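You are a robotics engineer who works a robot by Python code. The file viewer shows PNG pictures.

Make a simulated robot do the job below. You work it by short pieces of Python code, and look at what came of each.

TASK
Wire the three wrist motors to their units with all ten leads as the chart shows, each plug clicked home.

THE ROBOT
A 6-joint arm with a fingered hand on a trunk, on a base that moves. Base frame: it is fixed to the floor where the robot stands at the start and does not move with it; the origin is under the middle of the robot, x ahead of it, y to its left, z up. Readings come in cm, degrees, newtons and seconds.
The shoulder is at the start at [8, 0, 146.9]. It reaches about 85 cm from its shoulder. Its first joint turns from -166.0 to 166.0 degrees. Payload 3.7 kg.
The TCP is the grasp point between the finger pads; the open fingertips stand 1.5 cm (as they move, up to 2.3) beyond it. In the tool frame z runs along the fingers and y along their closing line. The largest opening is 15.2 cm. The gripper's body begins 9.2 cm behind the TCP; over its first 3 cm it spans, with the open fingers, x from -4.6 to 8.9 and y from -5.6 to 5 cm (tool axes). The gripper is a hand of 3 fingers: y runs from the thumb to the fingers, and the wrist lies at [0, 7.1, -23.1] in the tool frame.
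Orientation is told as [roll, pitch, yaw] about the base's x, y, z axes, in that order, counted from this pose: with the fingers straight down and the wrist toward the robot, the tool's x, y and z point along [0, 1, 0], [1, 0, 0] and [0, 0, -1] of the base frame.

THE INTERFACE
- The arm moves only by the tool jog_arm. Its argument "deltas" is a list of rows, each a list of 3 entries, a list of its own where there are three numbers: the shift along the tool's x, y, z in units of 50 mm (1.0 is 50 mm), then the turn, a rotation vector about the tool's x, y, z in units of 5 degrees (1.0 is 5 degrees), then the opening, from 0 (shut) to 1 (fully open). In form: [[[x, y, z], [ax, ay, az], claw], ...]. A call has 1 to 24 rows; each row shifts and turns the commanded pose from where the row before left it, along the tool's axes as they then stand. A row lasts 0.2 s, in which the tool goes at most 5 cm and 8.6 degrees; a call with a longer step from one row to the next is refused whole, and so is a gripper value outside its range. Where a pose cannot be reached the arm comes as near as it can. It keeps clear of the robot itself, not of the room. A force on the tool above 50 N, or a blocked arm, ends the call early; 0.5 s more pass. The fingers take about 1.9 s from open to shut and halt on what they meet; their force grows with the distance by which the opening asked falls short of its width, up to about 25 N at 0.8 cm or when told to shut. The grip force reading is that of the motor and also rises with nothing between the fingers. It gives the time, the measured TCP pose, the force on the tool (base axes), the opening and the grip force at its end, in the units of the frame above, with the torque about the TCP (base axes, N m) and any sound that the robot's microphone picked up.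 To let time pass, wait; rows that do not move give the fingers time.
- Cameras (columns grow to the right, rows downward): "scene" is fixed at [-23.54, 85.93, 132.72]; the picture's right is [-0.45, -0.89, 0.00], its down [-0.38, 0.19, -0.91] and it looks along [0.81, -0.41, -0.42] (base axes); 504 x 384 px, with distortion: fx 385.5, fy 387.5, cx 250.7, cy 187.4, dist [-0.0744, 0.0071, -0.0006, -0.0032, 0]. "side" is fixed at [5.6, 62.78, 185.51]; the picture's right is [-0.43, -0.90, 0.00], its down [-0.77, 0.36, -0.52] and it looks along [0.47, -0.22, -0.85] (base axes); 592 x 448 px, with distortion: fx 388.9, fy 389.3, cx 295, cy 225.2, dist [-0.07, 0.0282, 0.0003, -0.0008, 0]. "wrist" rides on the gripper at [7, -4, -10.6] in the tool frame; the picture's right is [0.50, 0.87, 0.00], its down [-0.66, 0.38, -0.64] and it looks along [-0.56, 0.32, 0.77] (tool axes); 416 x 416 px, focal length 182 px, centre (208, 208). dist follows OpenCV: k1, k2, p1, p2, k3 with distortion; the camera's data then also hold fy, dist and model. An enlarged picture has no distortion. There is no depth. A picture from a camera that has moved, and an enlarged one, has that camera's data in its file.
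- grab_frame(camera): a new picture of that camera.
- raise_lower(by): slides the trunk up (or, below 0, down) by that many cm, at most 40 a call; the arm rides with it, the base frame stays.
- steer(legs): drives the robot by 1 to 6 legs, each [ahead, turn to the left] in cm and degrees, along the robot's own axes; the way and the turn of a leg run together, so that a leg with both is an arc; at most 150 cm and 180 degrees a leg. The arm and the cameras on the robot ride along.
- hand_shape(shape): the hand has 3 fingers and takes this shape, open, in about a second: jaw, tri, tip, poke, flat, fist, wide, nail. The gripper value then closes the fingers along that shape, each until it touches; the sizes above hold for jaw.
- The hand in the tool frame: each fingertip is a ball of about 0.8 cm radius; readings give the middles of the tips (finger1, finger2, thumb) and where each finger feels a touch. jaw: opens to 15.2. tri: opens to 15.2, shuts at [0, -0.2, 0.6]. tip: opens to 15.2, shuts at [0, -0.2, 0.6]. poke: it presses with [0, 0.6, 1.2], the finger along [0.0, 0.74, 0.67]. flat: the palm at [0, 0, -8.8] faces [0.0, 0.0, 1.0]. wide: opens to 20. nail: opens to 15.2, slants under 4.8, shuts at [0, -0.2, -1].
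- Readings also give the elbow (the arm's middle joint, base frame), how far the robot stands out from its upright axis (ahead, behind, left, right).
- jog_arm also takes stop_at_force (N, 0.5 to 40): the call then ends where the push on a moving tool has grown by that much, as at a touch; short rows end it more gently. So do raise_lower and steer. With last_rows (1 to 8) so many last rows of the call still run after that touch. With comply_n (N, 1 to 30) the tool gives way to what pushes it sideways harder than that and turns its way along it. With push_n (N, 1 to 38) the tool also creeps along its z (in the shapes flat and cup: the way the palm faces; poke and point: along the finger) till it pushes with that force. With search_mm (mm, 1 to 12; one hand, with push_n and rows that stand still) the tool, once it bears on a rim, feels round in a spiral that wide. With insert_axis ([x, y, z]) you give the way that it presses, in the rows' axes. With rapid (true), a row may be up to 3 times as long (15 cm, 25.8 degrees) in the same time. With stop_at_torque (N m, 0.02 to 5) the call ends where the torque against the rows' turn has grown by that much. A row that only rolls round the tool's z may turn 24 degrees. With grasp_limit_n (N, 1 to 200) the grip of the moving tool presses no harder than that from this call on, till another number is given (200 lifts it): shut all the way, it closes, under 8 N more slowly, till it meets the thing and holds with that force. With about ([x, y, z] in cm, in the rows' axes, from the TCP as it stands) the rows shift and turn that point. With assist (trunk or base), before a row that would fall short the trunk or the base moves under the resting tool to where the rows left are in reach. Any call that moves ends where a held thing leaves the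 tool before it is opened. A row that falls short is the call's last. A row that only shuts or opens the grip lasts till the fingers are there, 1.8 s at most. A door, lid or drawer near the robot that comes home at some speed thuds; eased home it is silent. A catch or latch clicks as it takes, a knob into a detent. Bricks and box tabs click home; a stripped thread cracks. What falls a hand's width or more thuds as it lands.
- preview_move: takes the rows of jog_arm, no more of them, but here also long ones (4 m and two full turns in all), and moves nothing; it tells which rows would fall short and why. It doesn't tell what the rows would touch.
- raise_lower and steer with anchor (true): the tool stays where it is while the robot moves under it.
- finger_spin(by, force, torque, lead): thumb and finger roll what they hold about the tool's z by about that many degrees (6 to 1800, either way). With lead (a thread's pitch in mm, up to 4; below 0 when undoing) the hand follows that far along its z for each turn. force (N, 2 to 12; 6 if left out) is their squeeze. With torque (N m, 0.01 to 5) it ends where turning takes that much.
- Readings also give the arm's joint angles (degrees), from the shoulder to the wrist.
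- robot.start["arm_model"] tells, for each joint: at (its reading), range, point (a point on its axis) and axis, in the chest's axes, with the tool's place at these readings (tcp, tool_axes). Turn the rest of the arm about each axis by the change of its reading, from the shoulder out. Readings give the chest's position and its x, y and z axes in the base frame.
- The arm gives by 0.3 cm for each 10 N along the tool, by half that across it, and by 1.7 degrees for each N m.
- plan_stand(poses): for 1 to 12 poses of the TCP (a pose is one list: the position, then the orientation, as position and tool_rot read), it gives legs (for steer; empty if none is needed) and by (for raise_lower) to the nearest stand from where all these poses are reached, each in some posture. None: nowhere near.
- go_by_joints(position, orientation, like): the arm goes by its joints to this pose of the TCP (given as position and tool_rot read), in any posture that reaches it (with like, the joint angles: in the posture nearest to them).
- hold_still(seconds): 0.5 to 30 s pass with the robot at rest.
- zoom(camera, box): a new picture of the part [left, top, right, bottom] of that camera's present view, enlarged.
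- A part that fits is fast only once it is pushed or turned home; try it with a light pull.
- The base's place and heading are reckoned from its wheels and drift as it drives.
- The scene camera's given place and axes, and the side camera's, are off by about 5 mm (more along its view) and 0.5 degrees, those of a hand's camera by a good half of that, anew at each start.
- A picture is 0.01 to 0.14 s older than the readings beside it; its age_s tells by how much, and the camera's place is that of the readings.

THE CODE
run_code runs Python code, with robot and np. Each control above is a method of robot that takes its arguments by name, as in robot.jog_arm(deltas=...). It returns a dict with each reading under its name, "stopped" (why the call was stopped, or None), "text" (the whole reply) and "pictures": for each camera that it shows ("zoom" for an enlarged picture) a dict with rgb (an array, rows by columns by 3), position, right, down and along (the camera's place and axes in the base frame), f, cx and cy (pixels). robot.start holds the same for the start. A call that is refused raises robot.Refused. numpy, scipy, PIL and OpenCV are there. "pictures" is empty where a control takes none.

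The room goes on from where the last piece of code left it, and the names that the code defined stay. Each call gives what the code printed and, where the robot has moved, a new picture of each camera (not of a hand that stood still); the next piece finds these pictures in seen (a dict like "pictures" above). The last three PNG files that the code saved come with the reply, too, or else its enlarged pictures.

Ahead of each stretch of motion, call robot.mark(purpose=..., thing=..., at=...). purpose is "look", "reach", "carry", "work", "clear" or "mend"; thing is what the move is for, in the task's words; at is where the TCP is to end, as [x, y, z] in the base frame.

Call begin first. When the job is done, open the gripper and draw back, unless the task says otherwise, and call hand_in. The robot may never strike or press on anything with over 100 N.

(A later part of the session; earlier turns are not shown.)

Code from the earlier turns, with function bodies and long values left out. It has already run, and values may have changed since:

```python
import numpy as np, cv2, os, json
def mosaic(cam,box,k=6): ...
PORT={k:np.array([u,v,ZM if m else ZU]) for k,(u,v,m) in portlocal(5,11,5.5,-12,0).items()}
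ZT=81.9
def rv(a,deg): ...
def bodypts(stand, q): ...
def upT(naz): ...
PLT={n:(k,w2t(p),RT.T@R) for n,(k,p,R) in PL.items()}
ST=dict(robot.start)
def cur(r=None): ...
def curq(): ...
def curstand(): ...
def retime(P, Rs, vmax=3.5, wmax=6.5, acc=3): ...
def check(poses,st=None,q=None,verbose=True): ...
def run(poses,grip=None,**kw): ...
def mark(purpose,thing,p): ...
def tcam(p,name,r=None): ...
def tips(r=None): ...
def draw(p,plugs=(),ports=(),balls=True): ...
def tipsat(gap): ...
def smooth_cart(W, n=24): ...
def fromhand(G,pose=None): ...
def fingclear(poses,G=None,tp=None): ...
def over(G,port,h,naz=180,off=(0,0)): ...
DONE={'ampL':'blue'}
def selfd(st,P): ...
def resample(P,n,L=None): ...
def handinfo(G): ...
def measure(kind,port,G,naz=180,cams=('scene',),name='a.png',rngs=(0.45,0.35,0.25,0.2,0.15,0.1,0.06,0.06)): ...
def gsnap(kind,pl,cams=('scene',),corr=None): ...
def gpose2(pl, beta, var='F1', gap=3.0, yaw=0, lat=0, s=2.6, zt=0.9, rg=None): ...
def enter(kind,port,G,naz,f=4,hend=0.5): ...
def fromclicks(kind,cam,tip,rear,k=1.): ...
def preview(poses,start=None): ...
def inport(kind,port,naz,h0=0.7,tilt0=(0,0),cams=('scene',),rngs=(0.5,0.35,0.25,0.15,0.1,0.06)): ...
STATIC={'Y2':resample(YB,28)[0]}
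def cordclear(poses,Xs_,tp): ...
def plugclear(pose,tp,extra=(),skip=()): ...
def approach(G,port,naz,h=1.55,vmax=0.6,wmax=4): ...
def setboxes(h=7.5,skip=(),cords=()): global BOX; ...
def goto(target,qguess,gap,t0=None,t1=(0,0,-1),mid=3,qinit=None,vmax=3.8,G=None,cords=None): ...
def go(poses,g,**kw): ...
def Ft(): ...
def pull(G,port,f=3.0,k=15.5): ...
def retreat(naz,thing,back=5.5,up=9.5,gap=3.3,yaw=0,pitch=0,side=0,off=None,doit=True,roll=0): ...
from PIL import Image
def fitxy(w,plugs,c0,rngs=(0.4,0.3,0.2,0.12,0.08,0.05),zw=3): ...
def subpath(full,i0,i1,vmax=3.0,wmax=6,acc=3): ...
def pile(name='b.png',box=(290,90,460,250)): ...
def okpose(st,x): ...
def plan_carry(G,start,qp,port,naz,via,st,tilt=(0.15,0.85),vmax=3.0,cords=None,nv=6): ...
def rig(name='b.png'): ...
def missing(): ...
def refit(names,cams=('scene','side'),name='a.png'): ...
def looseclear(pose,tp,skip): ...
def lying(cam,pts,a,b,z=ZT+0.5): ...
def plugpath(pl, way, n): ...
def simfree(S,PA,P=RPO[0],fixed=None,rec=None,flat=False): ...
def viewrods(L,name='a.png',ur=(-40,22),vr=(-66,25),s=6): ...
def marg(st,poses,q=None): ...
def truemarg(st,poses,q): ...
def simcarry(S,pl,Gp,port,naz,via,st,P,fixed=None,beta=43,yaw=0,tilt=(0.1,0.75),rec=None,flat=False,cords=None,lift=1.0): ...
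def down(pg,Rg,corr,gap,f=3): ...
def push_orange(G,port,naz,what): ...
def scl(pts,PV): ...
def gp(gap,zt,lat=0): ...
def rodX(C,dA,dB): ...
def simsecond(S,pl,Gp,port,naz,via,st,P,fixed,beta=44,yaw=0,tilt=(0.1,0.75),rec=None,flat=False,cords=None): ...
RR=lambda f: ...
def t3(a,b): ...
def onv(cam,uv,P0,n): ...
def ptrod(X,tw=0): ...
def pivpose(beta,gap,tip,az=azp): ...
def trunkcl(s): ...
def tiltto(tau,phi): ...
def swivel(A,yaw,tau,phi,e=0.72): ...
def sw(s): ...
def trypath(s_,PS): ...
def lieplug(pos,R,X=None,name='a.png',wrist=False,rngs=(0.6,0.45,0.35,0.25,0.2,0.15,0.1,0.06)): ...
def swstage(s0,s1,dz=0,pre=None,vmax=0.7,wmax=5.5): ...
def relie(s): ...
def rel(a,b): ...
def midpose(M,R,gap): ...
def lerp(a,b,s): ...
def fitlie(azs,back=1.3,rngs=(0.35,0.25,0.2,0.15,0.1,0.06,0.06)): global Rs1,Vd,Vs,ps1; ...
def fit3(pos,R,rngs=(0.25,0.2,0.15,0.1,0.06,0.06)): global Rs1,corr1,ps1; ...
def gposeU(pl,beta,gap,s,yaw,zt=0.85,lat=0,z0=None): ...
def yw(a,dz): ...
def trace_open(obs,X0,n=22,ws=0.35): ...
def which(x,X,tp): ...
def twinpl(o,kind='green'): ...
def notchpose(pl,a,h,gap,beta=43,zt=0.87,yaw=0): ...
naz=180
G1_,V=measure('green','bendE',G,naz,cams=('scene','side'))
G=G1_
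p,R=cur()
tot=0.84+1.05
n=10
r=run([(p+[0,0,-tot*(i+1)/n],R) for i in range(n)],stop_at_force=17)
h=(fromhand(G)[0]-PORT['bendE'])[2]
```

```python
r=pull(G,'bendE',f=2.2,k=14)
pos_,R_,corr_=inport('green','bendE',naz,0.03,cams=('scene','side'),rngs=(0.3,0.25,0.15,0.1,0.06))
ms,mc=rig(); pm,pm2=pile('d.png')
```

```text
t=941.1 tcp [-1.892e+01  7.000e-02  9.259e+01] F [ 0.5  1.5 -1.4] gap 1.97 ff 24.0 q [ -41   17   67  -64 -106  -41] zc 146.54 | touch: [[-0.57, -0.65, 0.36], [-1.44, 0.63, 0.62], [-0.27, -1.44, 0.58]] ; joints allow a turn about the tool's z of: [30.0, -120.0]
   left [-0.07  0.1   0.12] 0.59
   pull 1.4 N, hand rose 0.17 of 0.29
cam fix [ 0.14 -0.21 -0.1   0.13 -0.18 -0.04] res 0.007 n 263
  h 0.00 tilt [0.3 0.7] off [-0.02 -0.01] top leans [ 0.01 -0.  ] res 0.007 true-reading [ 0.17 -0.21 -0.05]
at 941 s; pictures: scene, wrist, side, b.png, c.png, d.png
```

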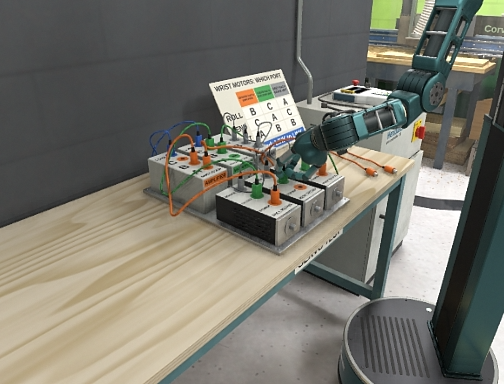

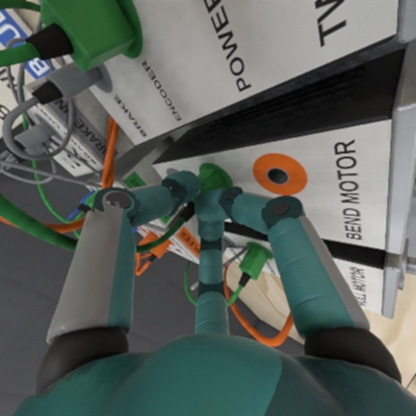

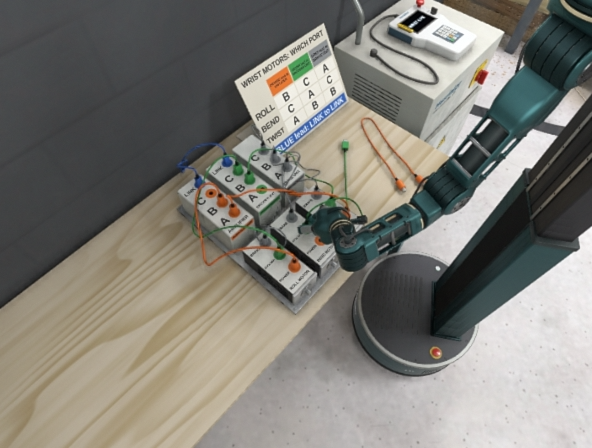

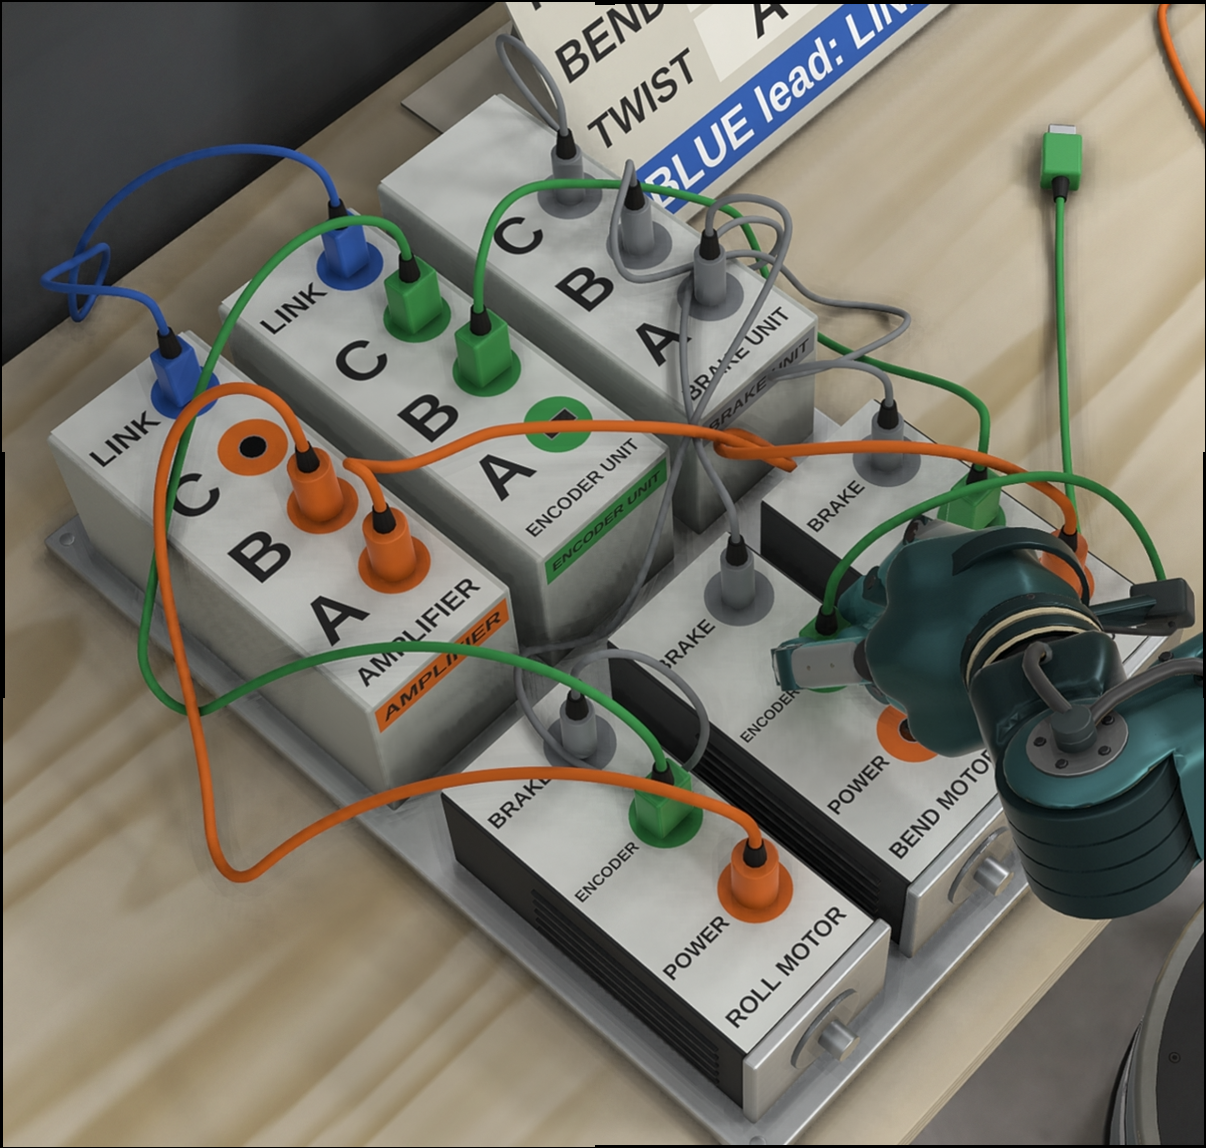

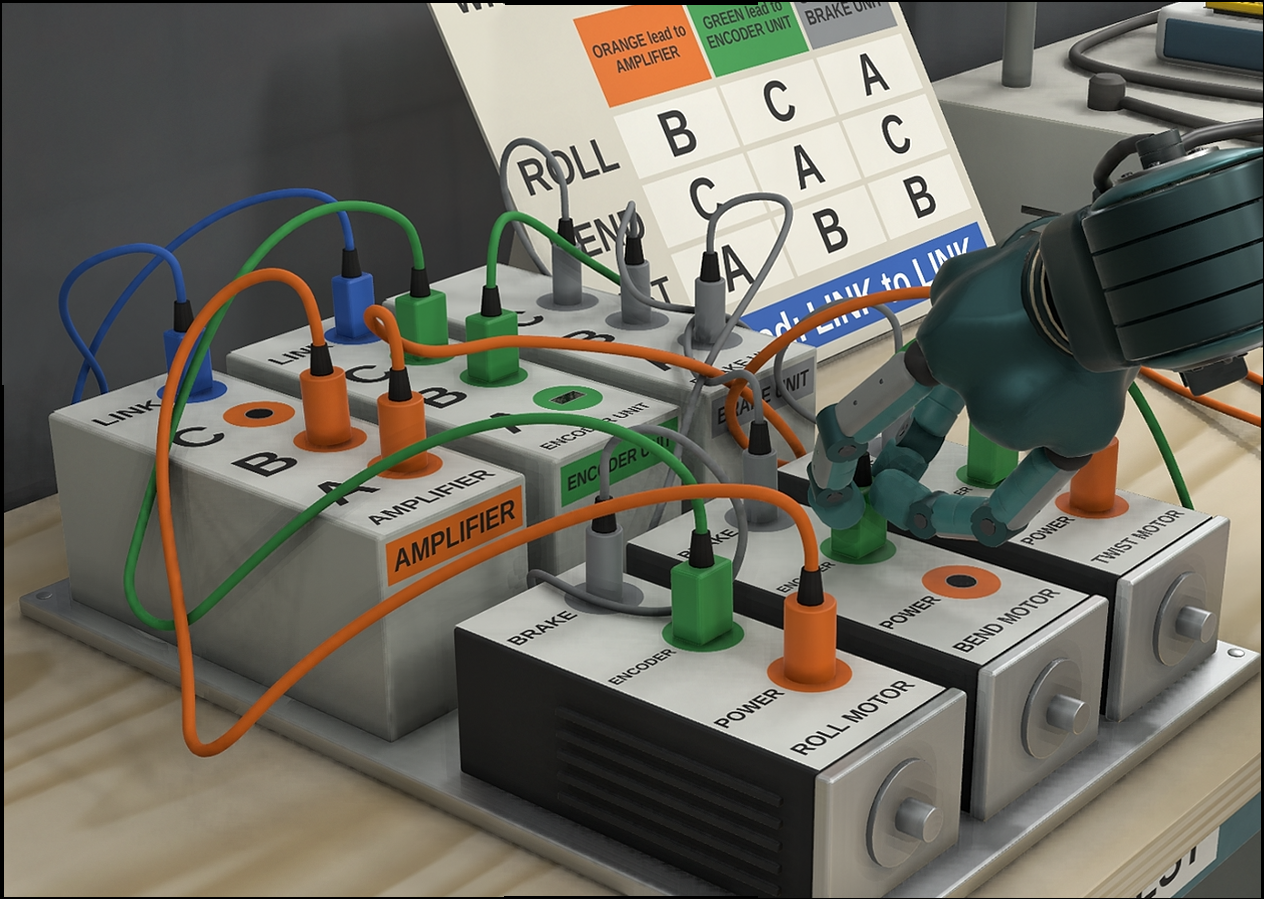

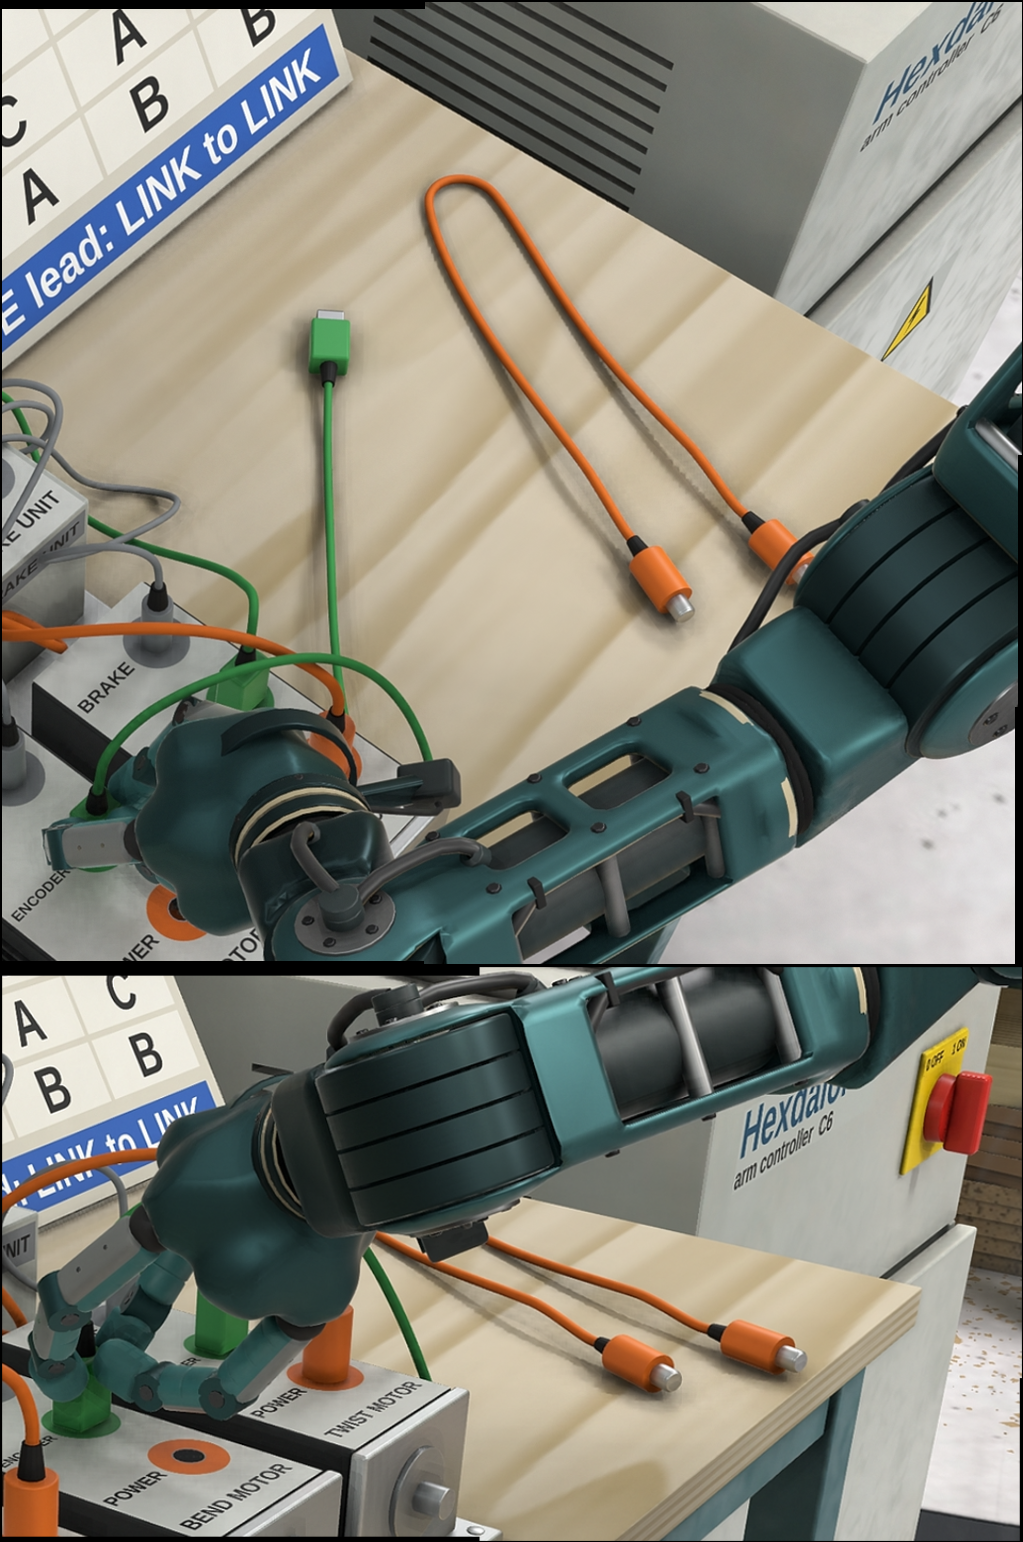

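```python
DONE['bendE']='green'
XG=resample(np.array([[-17.5,0,94.5],[-17.3,-0.6,97],[-17.2,-3,99.2],[-18,-6.5,100.4],[-20,-10,100.2],[-22.5,-13,97.5],[-25,-15,92]]),60)[0]
p,R=cur(); st=curstand()
def tryret(back,up,yaw=0,pitch=0,side=0,gap=3.3,naz=180,extra=()):
    p,R=cur(); n=upT(naz)[:,1]; l=np.cross([0,0,1.],-n)
    def W(b,u,f): return p+n*b+[0,0,u]+l*side*f,rv([0,0,1],yaw*f)@rv(l,-pitch*f)@R
    ps=retime(*smooth_cart([W(0.15,0.6,0),W(2.2,2.6,0.1),W(back*0.82,up*0.6,0.5),W(back,up,1)]),vmax=2.4,wmax=7,acc=2); c=check(ps)
    if c: print('    ',(back,up,yaw,pitch,side),'self',min((selfd(st,bodypts(st,q)[0])-bodypts(st,q)[1]).min().round(1) for q in c['Q']),'plugs',min(plugclear(x,tipsat(gap)) for x in ps),'cords',cordclear(ps,list(extra)+list(STATIC.values()),tipsat(gap)))
for a in [(5.5,9.5,0,0),(5.5,9.5,15,0),(5.5,9.5,0,12),(5.5,11,15,10),(4.5,11,20,5)]: tryret(*a,extra=[XG])
refit(['G3a']) if False else None
m_=tcam(mosaic('side',[320,120,380,180]),'side')
```

```text
rows 6 margins [115.  80.  55.  92.  -7. 111.] hand 4.9 arm 13.2 maxdq 5 end [ -49.   14.   92.  -72. -122.  -61.]
     (5.5, 9.5, 0, 0, 0) self 7.5 plugs 0.8 cords [1.5, 2.3, 3.3, 4.2, 5.2, 5.7]
  rows 6 margins [114.  72.  44.  93.   3. 104.] hand 4.9 arm 13.2 maxdq 7 end [ -50.    6.  103.  -71. -110.  -68.]
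     (5.5, 9.5, 15, 0, 0) self 7.5 plugs 0.8 cords [1.5, 2.2, 3.1, 3.9, 4.8, 5.4]
  rows 6 margins [110.  79.  61.  85.  -7. 123.] hand 4.9 arm 13.2 maxdq 4 end [ -54.   13.   86.  -79. -122.  -49.]
     (5.5, 9.5, 0, 12, 0) self 7.5 plugs 0.8 cords [1.5, 2.3, 3.3, 4.3, 5.4, 5.9]
  rows 7 margins [110.  70.  45.  85.   3. 111.] hand 4.8 arm 13.2 maxdq 6 end [ -54.    4.  102.  -79. -109.  -61.]
     (5.5, 11, 15, 10, 0) self 7.5 plugs 0.7 cords [1.5, 2.2, 2.8, 3.6, 4.5, 5.7, 6.4]
  rows 6 margins [114.  69.  40.  90.   4. 103.] hand 5.0 arm 13.4 maxdq 8 end [ -50.    3.  107.  -74. -104.  -69.]
     (4.5, 11, 20, 5, 0) self 7.5 plugs 0.8 cords [1.5, 2.2, 2.5, 3.3, 4.7, 5.5]
at 941 s; pictures: 3555_zoom.png
```

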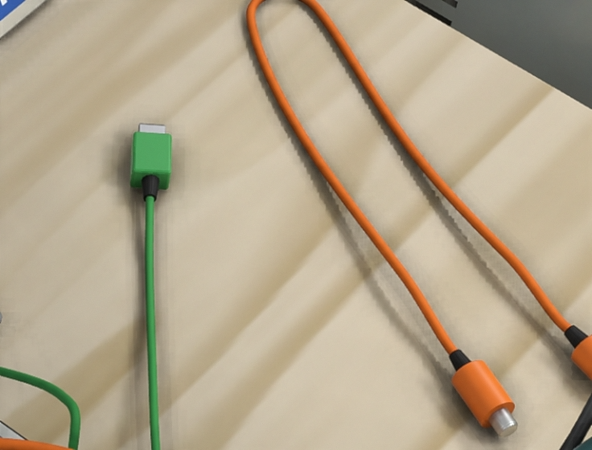

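```python
PLT['G3a']=fromclicks('green',pm,(331,314),(329,384)); refit(['G3a'],cams=('side',))
r=retreat(180,'green BEND plug at BEND ENCODER',back=4.5,up=11,gap=3.4,yaw=24,pitch=4,off=np.array([0,0,-0.1]))
ms,mc=rig()
```

```text
G3a [ -1.68 -39.63  82.68] -53.0 res 0.011 moved [0.07 0.03 0.  ]
  rows 6 margins [115.  67.  37.  92.   5. 100.] hand 4.9 arm 13.4 maxdq 9 end [ -49.    1.  110.  -72. -100.  -72.]
   self 7.5 plugs 0.8
   preview: every row is in reach
t=943.9 tcp [-2.3350e+01 -7.0000e-02  1.0338e+02] F [-0.4  0.3  0.5] gap 3.32 ff 0.0 q [ -48    1  110  -72 -100  -72] zc 146.64 | joints allow a turn about the tool's z of: [30.0, -90.0]
   left [-0.08  0.14  0.11] 0.51
at 944 s; pictures: scene, wrist, side, a.png, b.png, c.png
```

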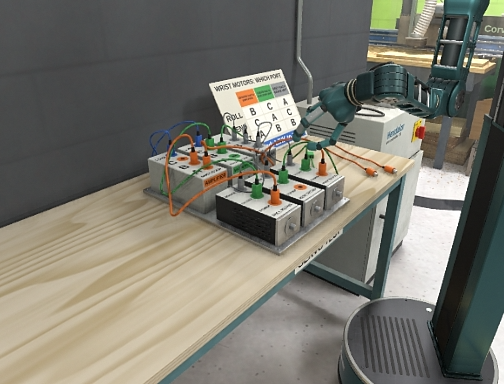

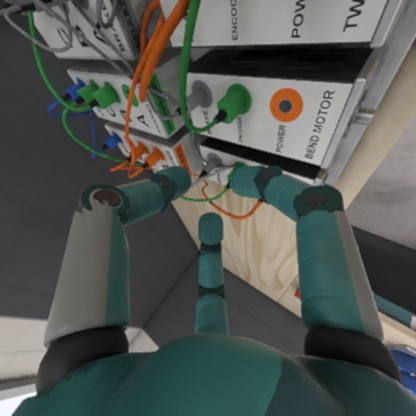

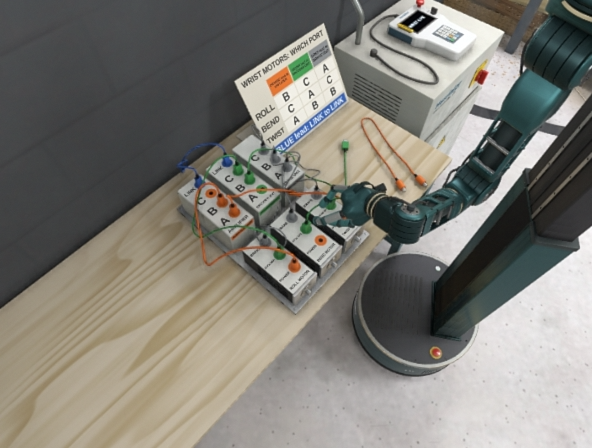

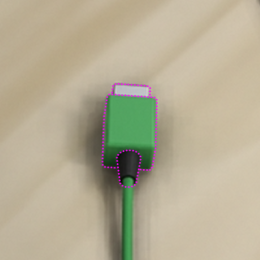

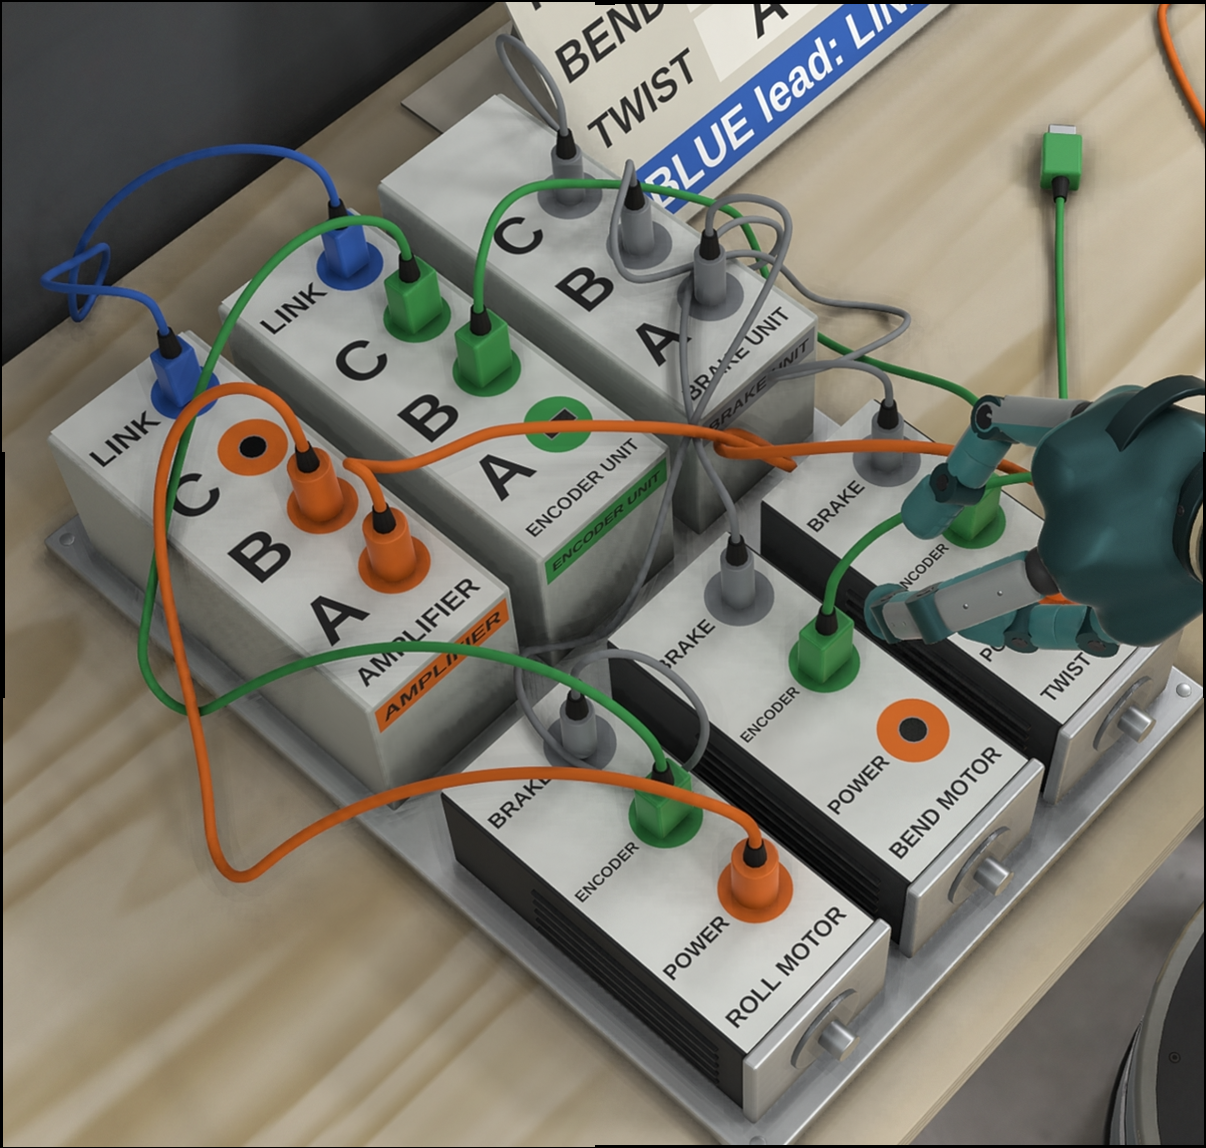

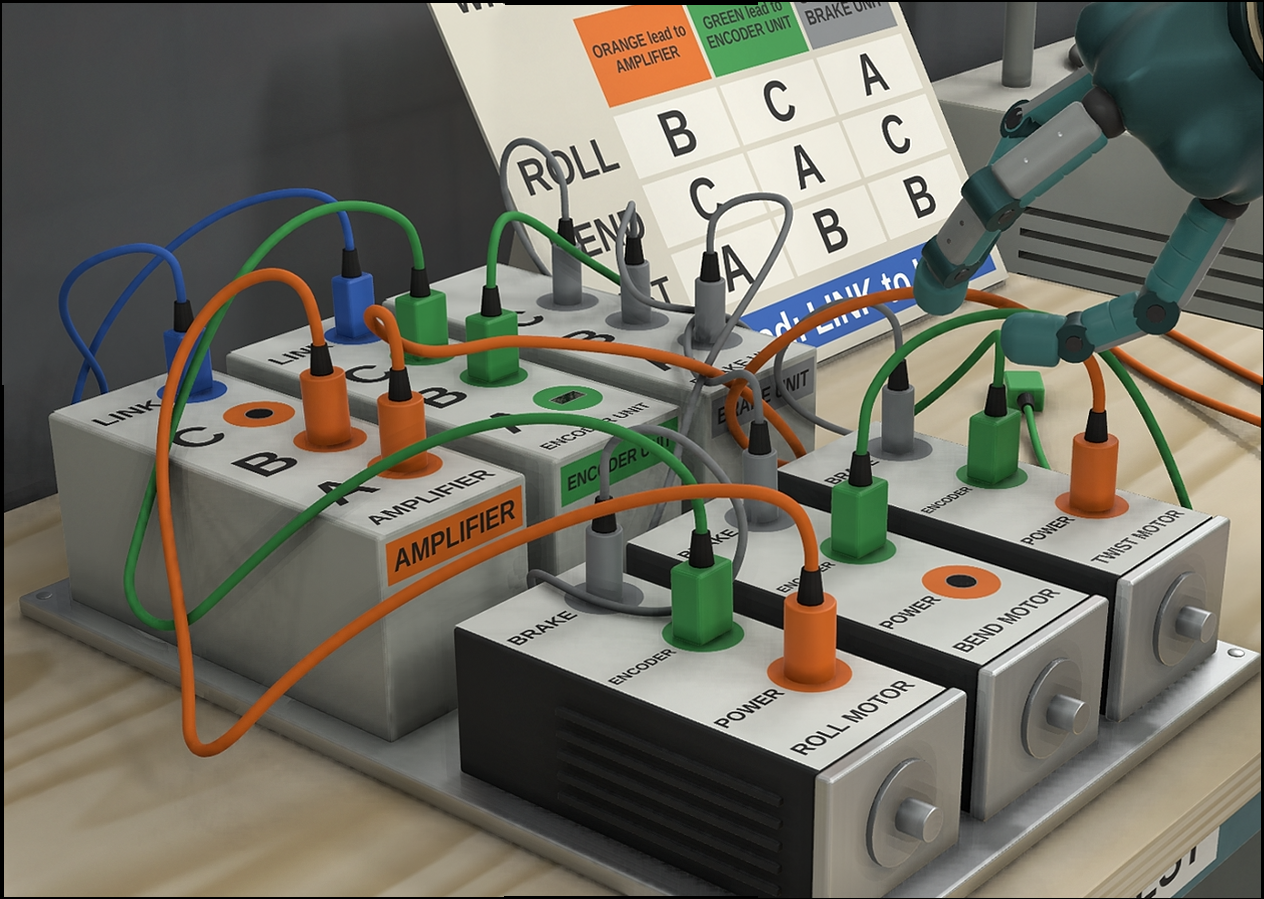

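```python
PLT.pop('G3b',None); STATIC['G3']=resample(XG,46)[0]
pl=PLT['G3a']; pg,Rg=gpose2(pl,43,gap=3.3,s=2.15); corr=np.array([-0.35,-0.4,0]); hv=(pg-corr+[0,0,2.2],Rg); st=curstand()
qh=okpose(st,hv)[1]; print(qh.round())
poses,c=goto(hv,qh,3.3,mid=3.5,t0=(0.2,-0.5,0.8)); print(cordclear(poses[::2],list(STATIC.values()),tipsat(3.3)))
if c and c['m']>3 and min(cordclear(poses,list(STATIC.values()),tipsat(3.3)))>1.5 and preview(poses):
    mark('reach','other plug of the green BEND lead',hv[0]); r=go(poses,3.3/15.2)
    w=tcam(mosaic('wrist',[130,120,290,280],k=3),'wrist')
    wc,corr=fitxy(w,[pl],corr)
    Image.fromarray(draw(wc,[pl],[],False)).save('a.png')
```

```text
[ 30.   5.  74.   5. -39.  97.]
  rows 32 margins [116.  57.  18.  93.  10.  75.] hand 3.4 arm 12.9 maxdq 6 end [ 30.   5.  74.   5. -39.  97.]
   [[-23, 0, 104], [-22, -2, 106], [-19, -5, 107], [-16, -8, 108], [-13, -12, 108], [-10, -18, 107], [-8, -23, 105], [-5, -29, 101], [-4, -35, 95], [-3, -37, 90], [-2, -38, 87]]
   finger clearance 3.14 self 5.7
[5.3, 5.2, 4.8, 4.6, 5.1, 5.9, 6.3, 4.9, 4.0, 4.7, 6.3, 7.2, 8.0, 8.5, 8.1, 7.8]
   preview: every row is in reach
t=945.9 tcp [-18.47  -5.67 107.62] F [ 1.2 -0.   0.3] gap 3.25 ff 0.1 q [ -34   -6  126  -53 -105  -30] zc 146.64 | joints allow a turn about the tool's z of: [180.0, -100.0]
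   left [ 0.03 -0.06 -0.17] 0.38
t=951.2 tcp [ -2.36 -37.82  86.17] F [-0.3  0.6  0.4] gap 3.25 ff 0.0 q [ 30   5  74   5 -39  97] zc 146.64 | joints allow a turn about the tool's z of: [20.0, -140.0]
   left [-0.11  0.09  0.12] 0.32
[-0.2  -0.18  0.   -0.   -0.   -0.  ] res 0.007 87 corr [-0.2  -0.18  0.  ]
at 951 s; pictures: scene, wrist, side, a.png
```

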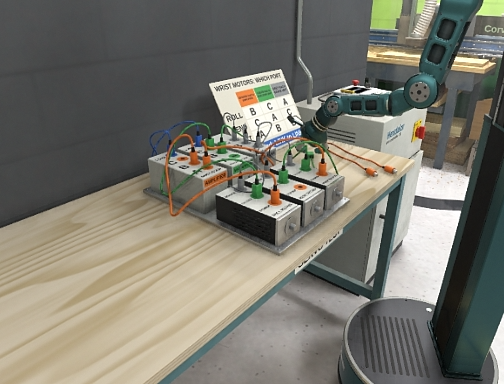

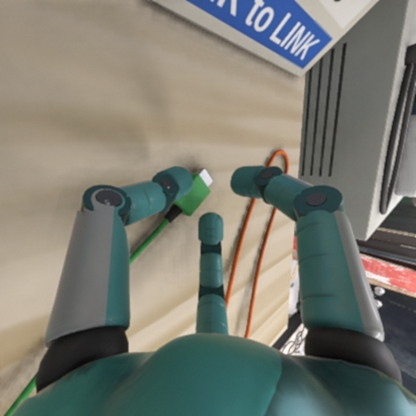

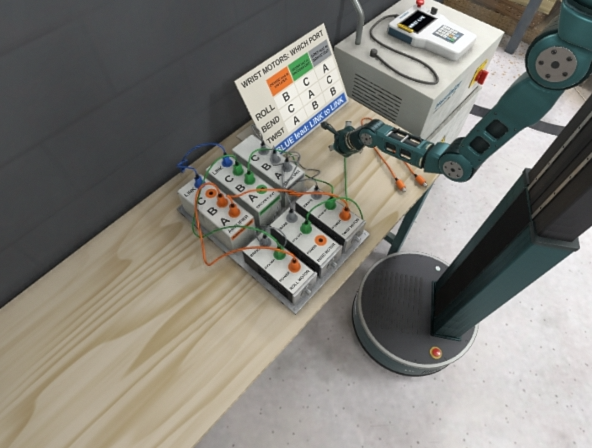

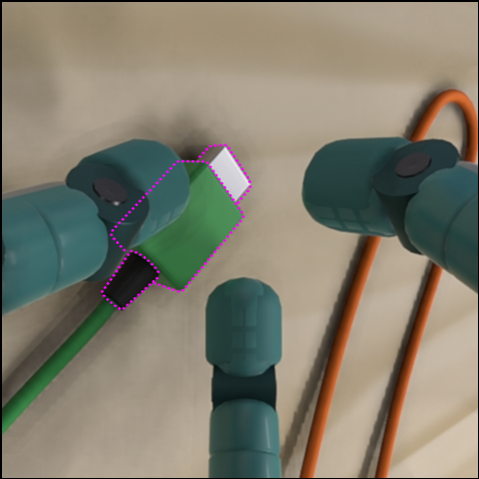

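```python
T=down(pg,Rg,corr,3.3,f=3); t_=pl[2][:,2]; left=np.cross([0,0,1.],t_); print([[round(float(x),2) for x in(-(k_-pl[1])@t_,(k_-pl[1])@left,k_[2]-ZT)] for k_ in T])
h=tips()[1:,2].mean()-ZT
if h<1.05 and abs(((T[1:]-pl[1])@left).mean())<0.35:
    p,R=cur(); r=run([(p+[0,0,-0.03],R),(p+[0,0,-0.2],R),(p+[0,0,-0.34],R),(p+[0,0,-0.34],R)],grip=np.array([3.0,2.6,0,0])/15.2,grasp_limit_n=200); print(r['fingertips'])
    G,V=gsnap('green',pl,corr=corr); G=(G[0]-cur()[1].T@corr,G[1]); handinfo(G)
```

```text
t=953.3 tcp [ -2.79 -37.87  83.99] F [-0.5  0.6  0.6] gap 3.42 ff 0.1 q [ 30   6  68   5 -34  97] zc 146.63 | touch: [-, -, [-0.47, -2.58, 1.55]] ; joints allow a turn about the tool's z of: [20.0, -120.0] ; stopped in row 8: the force on the tool changed by as much as was asked; the commanded pose now lies on the row's line, as far along as the tool got
   left [ 0.17 -0.08 -0.45] 0.54
   over table [0.78 0.81]
[[-0.04, -0.07, 3.51], [2.41, -2.38, 0.78], [2.38, 2.05, 0.81]]
t=954.5 tcp [ -2.77 -37.89  83.9 ] F [-0.6 -0.6  5.9] gap 2.75 ff 24.6 q [ 30   6  67   5 -33  96] zc 146.53 | touch: [[-0.62, -0.19, 0.23], [-1.23, 0.48, 0.36], [-0.27, -1.52, 0.39]] ; joints allow a turn about the tool's z of: [20.0, -110.0]
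   left [-0.01  0.03 -0.25] 0.2
[[-0.07, -0.02, -0.62], [-1.56, 0.88, 0.35], [-0.06, -2.09, 0.34]]
  fit moved [-0.14  0.03 -0.1 ] [ 1.5 -0.2  0.6] res 0.015
  tips in plug frame [[0.31, 1.49, -2.49], [-1.23, 0.24, -2.31], [2.09, 0.06, -2.45]] beta 41
  tips in plug frame [[0.04, 1.5, -2.47], [-1.5, 0.25, -2.28], [1.82, 0.07, -2.42]] beta 41
at 955 s; pictures: scene, wrist, side, a.png
```

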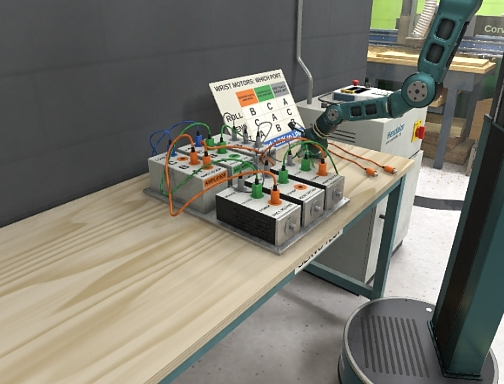

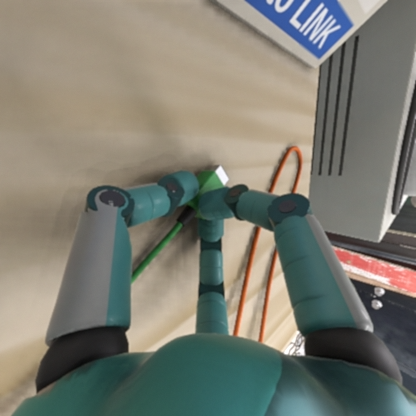

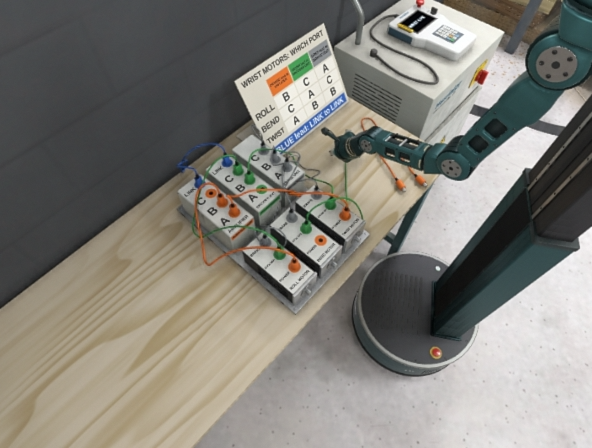

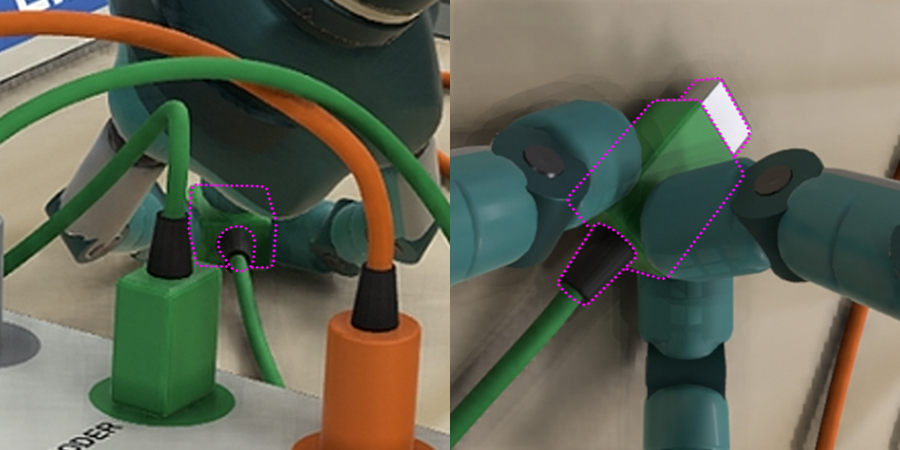

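```python
tp_=np.array(ST['fingertips']); st=curstand(); a0=fromhand(G)[0]; STATIC.pop('G3',None)
via=[a0+[-0.8,1.5,7],np.array([-5,-29,101.]),np.array([-4,-14,108.5]),np.array([-0.6,-2,104.])]
Dn,full,c=plan_carry(G,cur(),curq(),'encA',180,via,st,tilt=(0.1,0.75),vmax=3.2)
print(len(full),[fromhand(G,x)[0].round().astype(int).tolist() for x in full[::3]]); print(cordclear(full[::2],list(STATIC.values())+[XG],tp_)); print('self',min((selfd(st,bodypts(st,q)[0])-bodypts(st,q)[1]).min().round(1) for q in c['Q'])); print(c['Q'][::4].round().astype(int).tolist())
print(truemarg(st,[over(G,'encA',h,180) for h in(2.6,0,-1)],c['Q'][-1]))
Pn=np.array([fromhand(G,x)[0]+fromhand(G,x)[1][:,2]*1.0 for x in full]); print(np.round([min(np.linalg.norm(X-p_,axis=1).min() for X in STATIC.values()) for p_ in Pn[::2]],1))
```

```text
rows 38 margins [134.  70.  50.  85.   5.  76.] hand 4.1 arm 7.8 maxdq 7 end [-21.  31.  52. -69. -85. -47.]
38 [[-2, -39, 83], [-2, -39, 85], [-2, -39, 87], [-2, -38, 89], [-3, -37, 92], [-4, -34, 96], [-5, -30, 100], [-5, -26, 104], [-5, -20, 107], [-3, -13, 108], [-2, -6, 107], [0, -1, 101], [0, 0, 96]]
[6.4, 6.6, 6.6, 6.1, 5.6, 4.7, 4.1, 3.9, 3.6, 3.9, 4.2, 4.8, 4.7, 4.7, 4.7, 4.7, 4.5, 2.5, 0.3]
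self 7.5
[[30, 7, 68, 4, -35, 96], [26, 8, 73, -5, -54, 86], [20, 9, 75, -16, -72, 75], [13, 9, 78, -29, -87, 63], [3, 7, 84, -43, -100, 47], [-8, 4, 91, -58, -109, 27], [-18, 4, 96, -73, -108, 3], [-22, 8, 94, -79, -97, -18], [-22, 16, 80, -76, -86, -36], [-21, 30, 55, -70, -86, -47]]
[(29, 52), (32, 41), (33, 36)]
[19.4 19.2 18.8 18.4 18.1 17.6 17.1 16.6 16.4 15.9 14.2 11.1  8.4  6.9
  7.2  7.6  6.7  3.9  3.7]
at 955 s; pictures: none, as the robot has not moved
```

```python
mark('carry','green BEND lead to encoder A',full[-1][0])
k=33
ok=preview(full[:9])
r=run(full[:9]); print(r['fingertips'])
if (not r['stopped']) and r['finger_gap']>1.8 and np.abs(Ft()).max()<3:
    seg=subpath(full,9,k-1,vmax=3.2,wmax=7.2,acc=2); print(len(seg)); c=check(seg)
    if c['m']>2 and preview(seg): r=go(seg,0.); print(r['fingertips'])
ms,mc=rig()
```

```text
preview: every row is in reach
t=956.8 tcp [ -3.7  -37.01  89.15] F [-0.4 -0.1 -0.4] gap 2.64 ff 21.7 q [ 20  10  74 -16 -72  75] zc 146.6 | touch: [[-0.55, 0.07, 0.59], [-1.29, 0.53, 0.43], [-0.26, -1.55, 0.54]] ; joints allow a turn about the tool's z of: [60.0, -90.0]
   left [-0.06  0.14  0.07] 0.54
[[-0.06, 0.02, -0.43], [-1.56, 0.88, 0.35], [0.0, -2.01, 0.46]]
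23
  rows 23 margins [141.  70.  51.  85.   5.  98.] hand 4.6 arm 7.8 maxdq 7 end [-22.  16.  80. -76. -86. -36.]
   preview: every row is in reach
t=962.1 tcp [ -2.47  -2.35 104.82] F [-0.1 -0.3 -0.3] gap 2.06 ff 17.3 q [-23  16  80 -77 -86 -35] zc 146.6 | touch: [[-0.65, -0.36, 0.48], [-1.46, 0.51, 0.56], [-0.17, -1.53, 0.68]] ; joints allow a turn about the tool's z of: [230.0, -110.0]
   left [ 0.13 -0.12 -0.01] 0.49
[[-0.11, -0.05, -0.49], [-1.51, 0.86, 0.56], [0.05, -1.97, 0.65]]
at 963 s; pictures: scene, wrist, side, b.png, c.png
```

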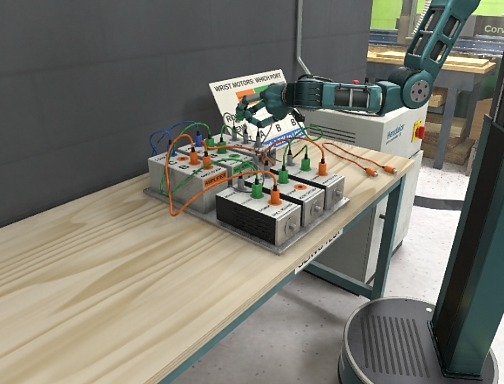

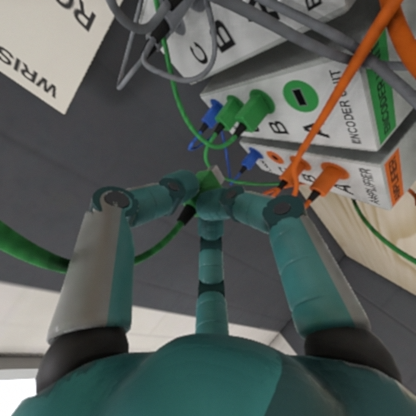

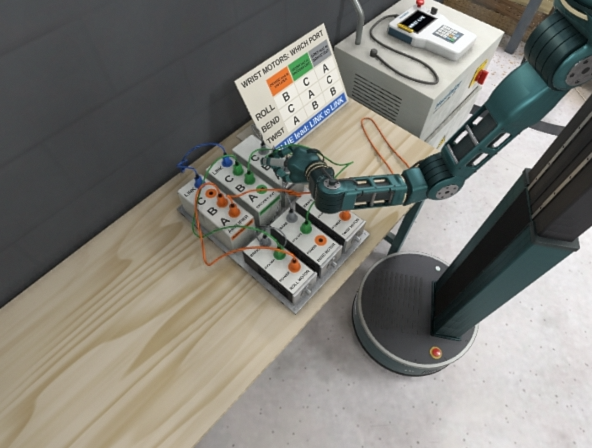

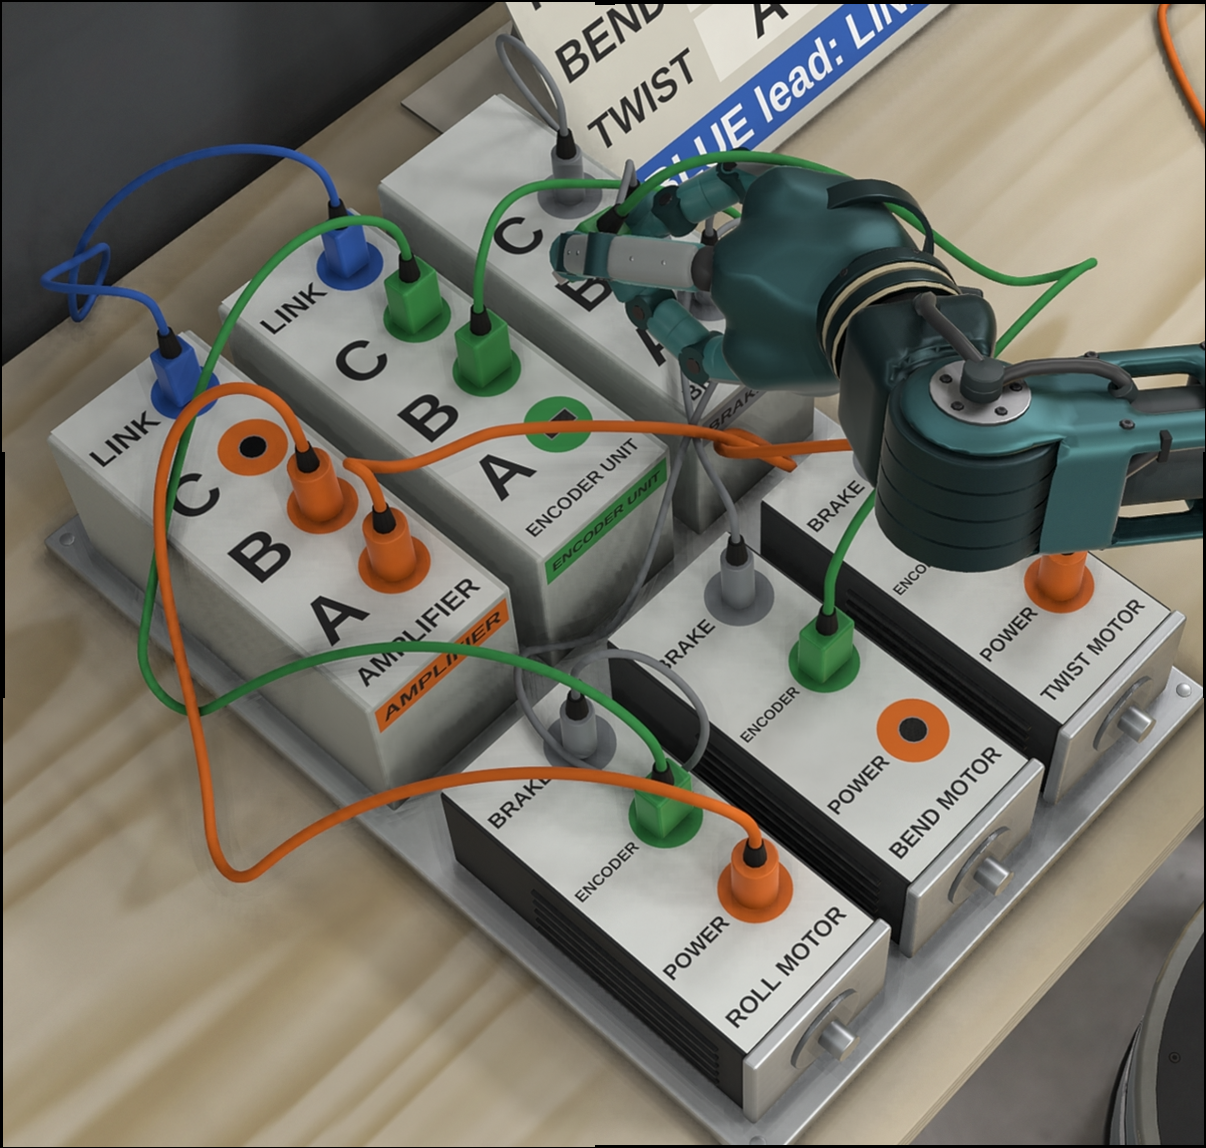

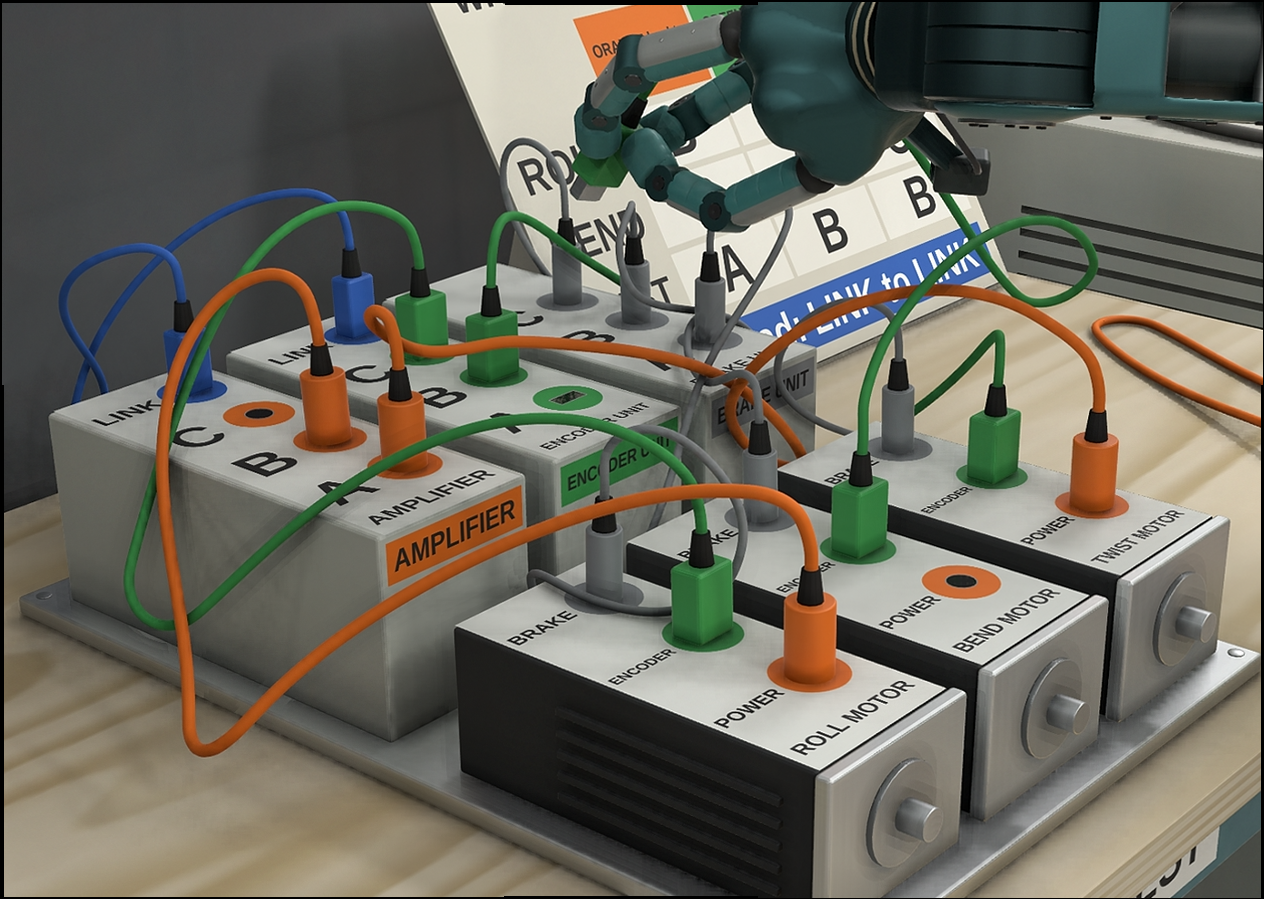

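```python
seg=subpath(full,k,len(full)-1,vmax=1.8,wmax=6.5,acc=2); c=check(seg)
r=run(seg); print(r['fingertips'])
G1_,V=measure('green','encA',G,180,cams=('scene','side'),rngs=(0.7,0.5,0.35,0.25,0.2,0.15,0.1,0.06,0.06)); handinfo(G1_)
ms,mc=rig()
```

```text
rows 6 margins [142.  83.  50.  88.  29. 125.] hand 4.1 arm 10.9 maxdq 7 end [-21.  31.  52. -69. -85. -47.]
t=964.8 tcp [-1.25 -0.1  97.47] F [ 0.2 -1.1  0.4] gap 1.9 ff 24.0 q [-21  31  52 -69 -86 -47] zc 146.6 | touch: [[-0.84, -0.54, 0.14], [-1.47, 0.48, 0.6], [-0.37, -1.44, 0.61]] ; joints allow a turn about the tool's z of: [240.0, -90.0]
   left [ 0.11  0.04 -0.04] 0.24
[[-0.55, -0.32, -0.67], [-1.51, 0.86, 0.56], [0.05, -1.97, 0.65]]
cam fix [ 0.11 -0.25 -0.11  0.1  -0.23 -0.11] res 0.007 n 259
  fit moved [-0.02 -0.21  0.29] [-1.3 -0.3 -0. ] res 0.010
  true-reading [ 0.14 -0.25 -0.06] plug-port [ 0.26 -0.27  2.3 ] tilt/yaw [ 0.5  1.1 -0.3]
  tips in plug frame [[-0.19, 1.52, -3.19], [-1.7, 0.55, -2.42], [1.53, 0.39, -2.43]] beta 42
at 966 s; pictures: scene, wrist, side, a.png, b.png, c.png
```

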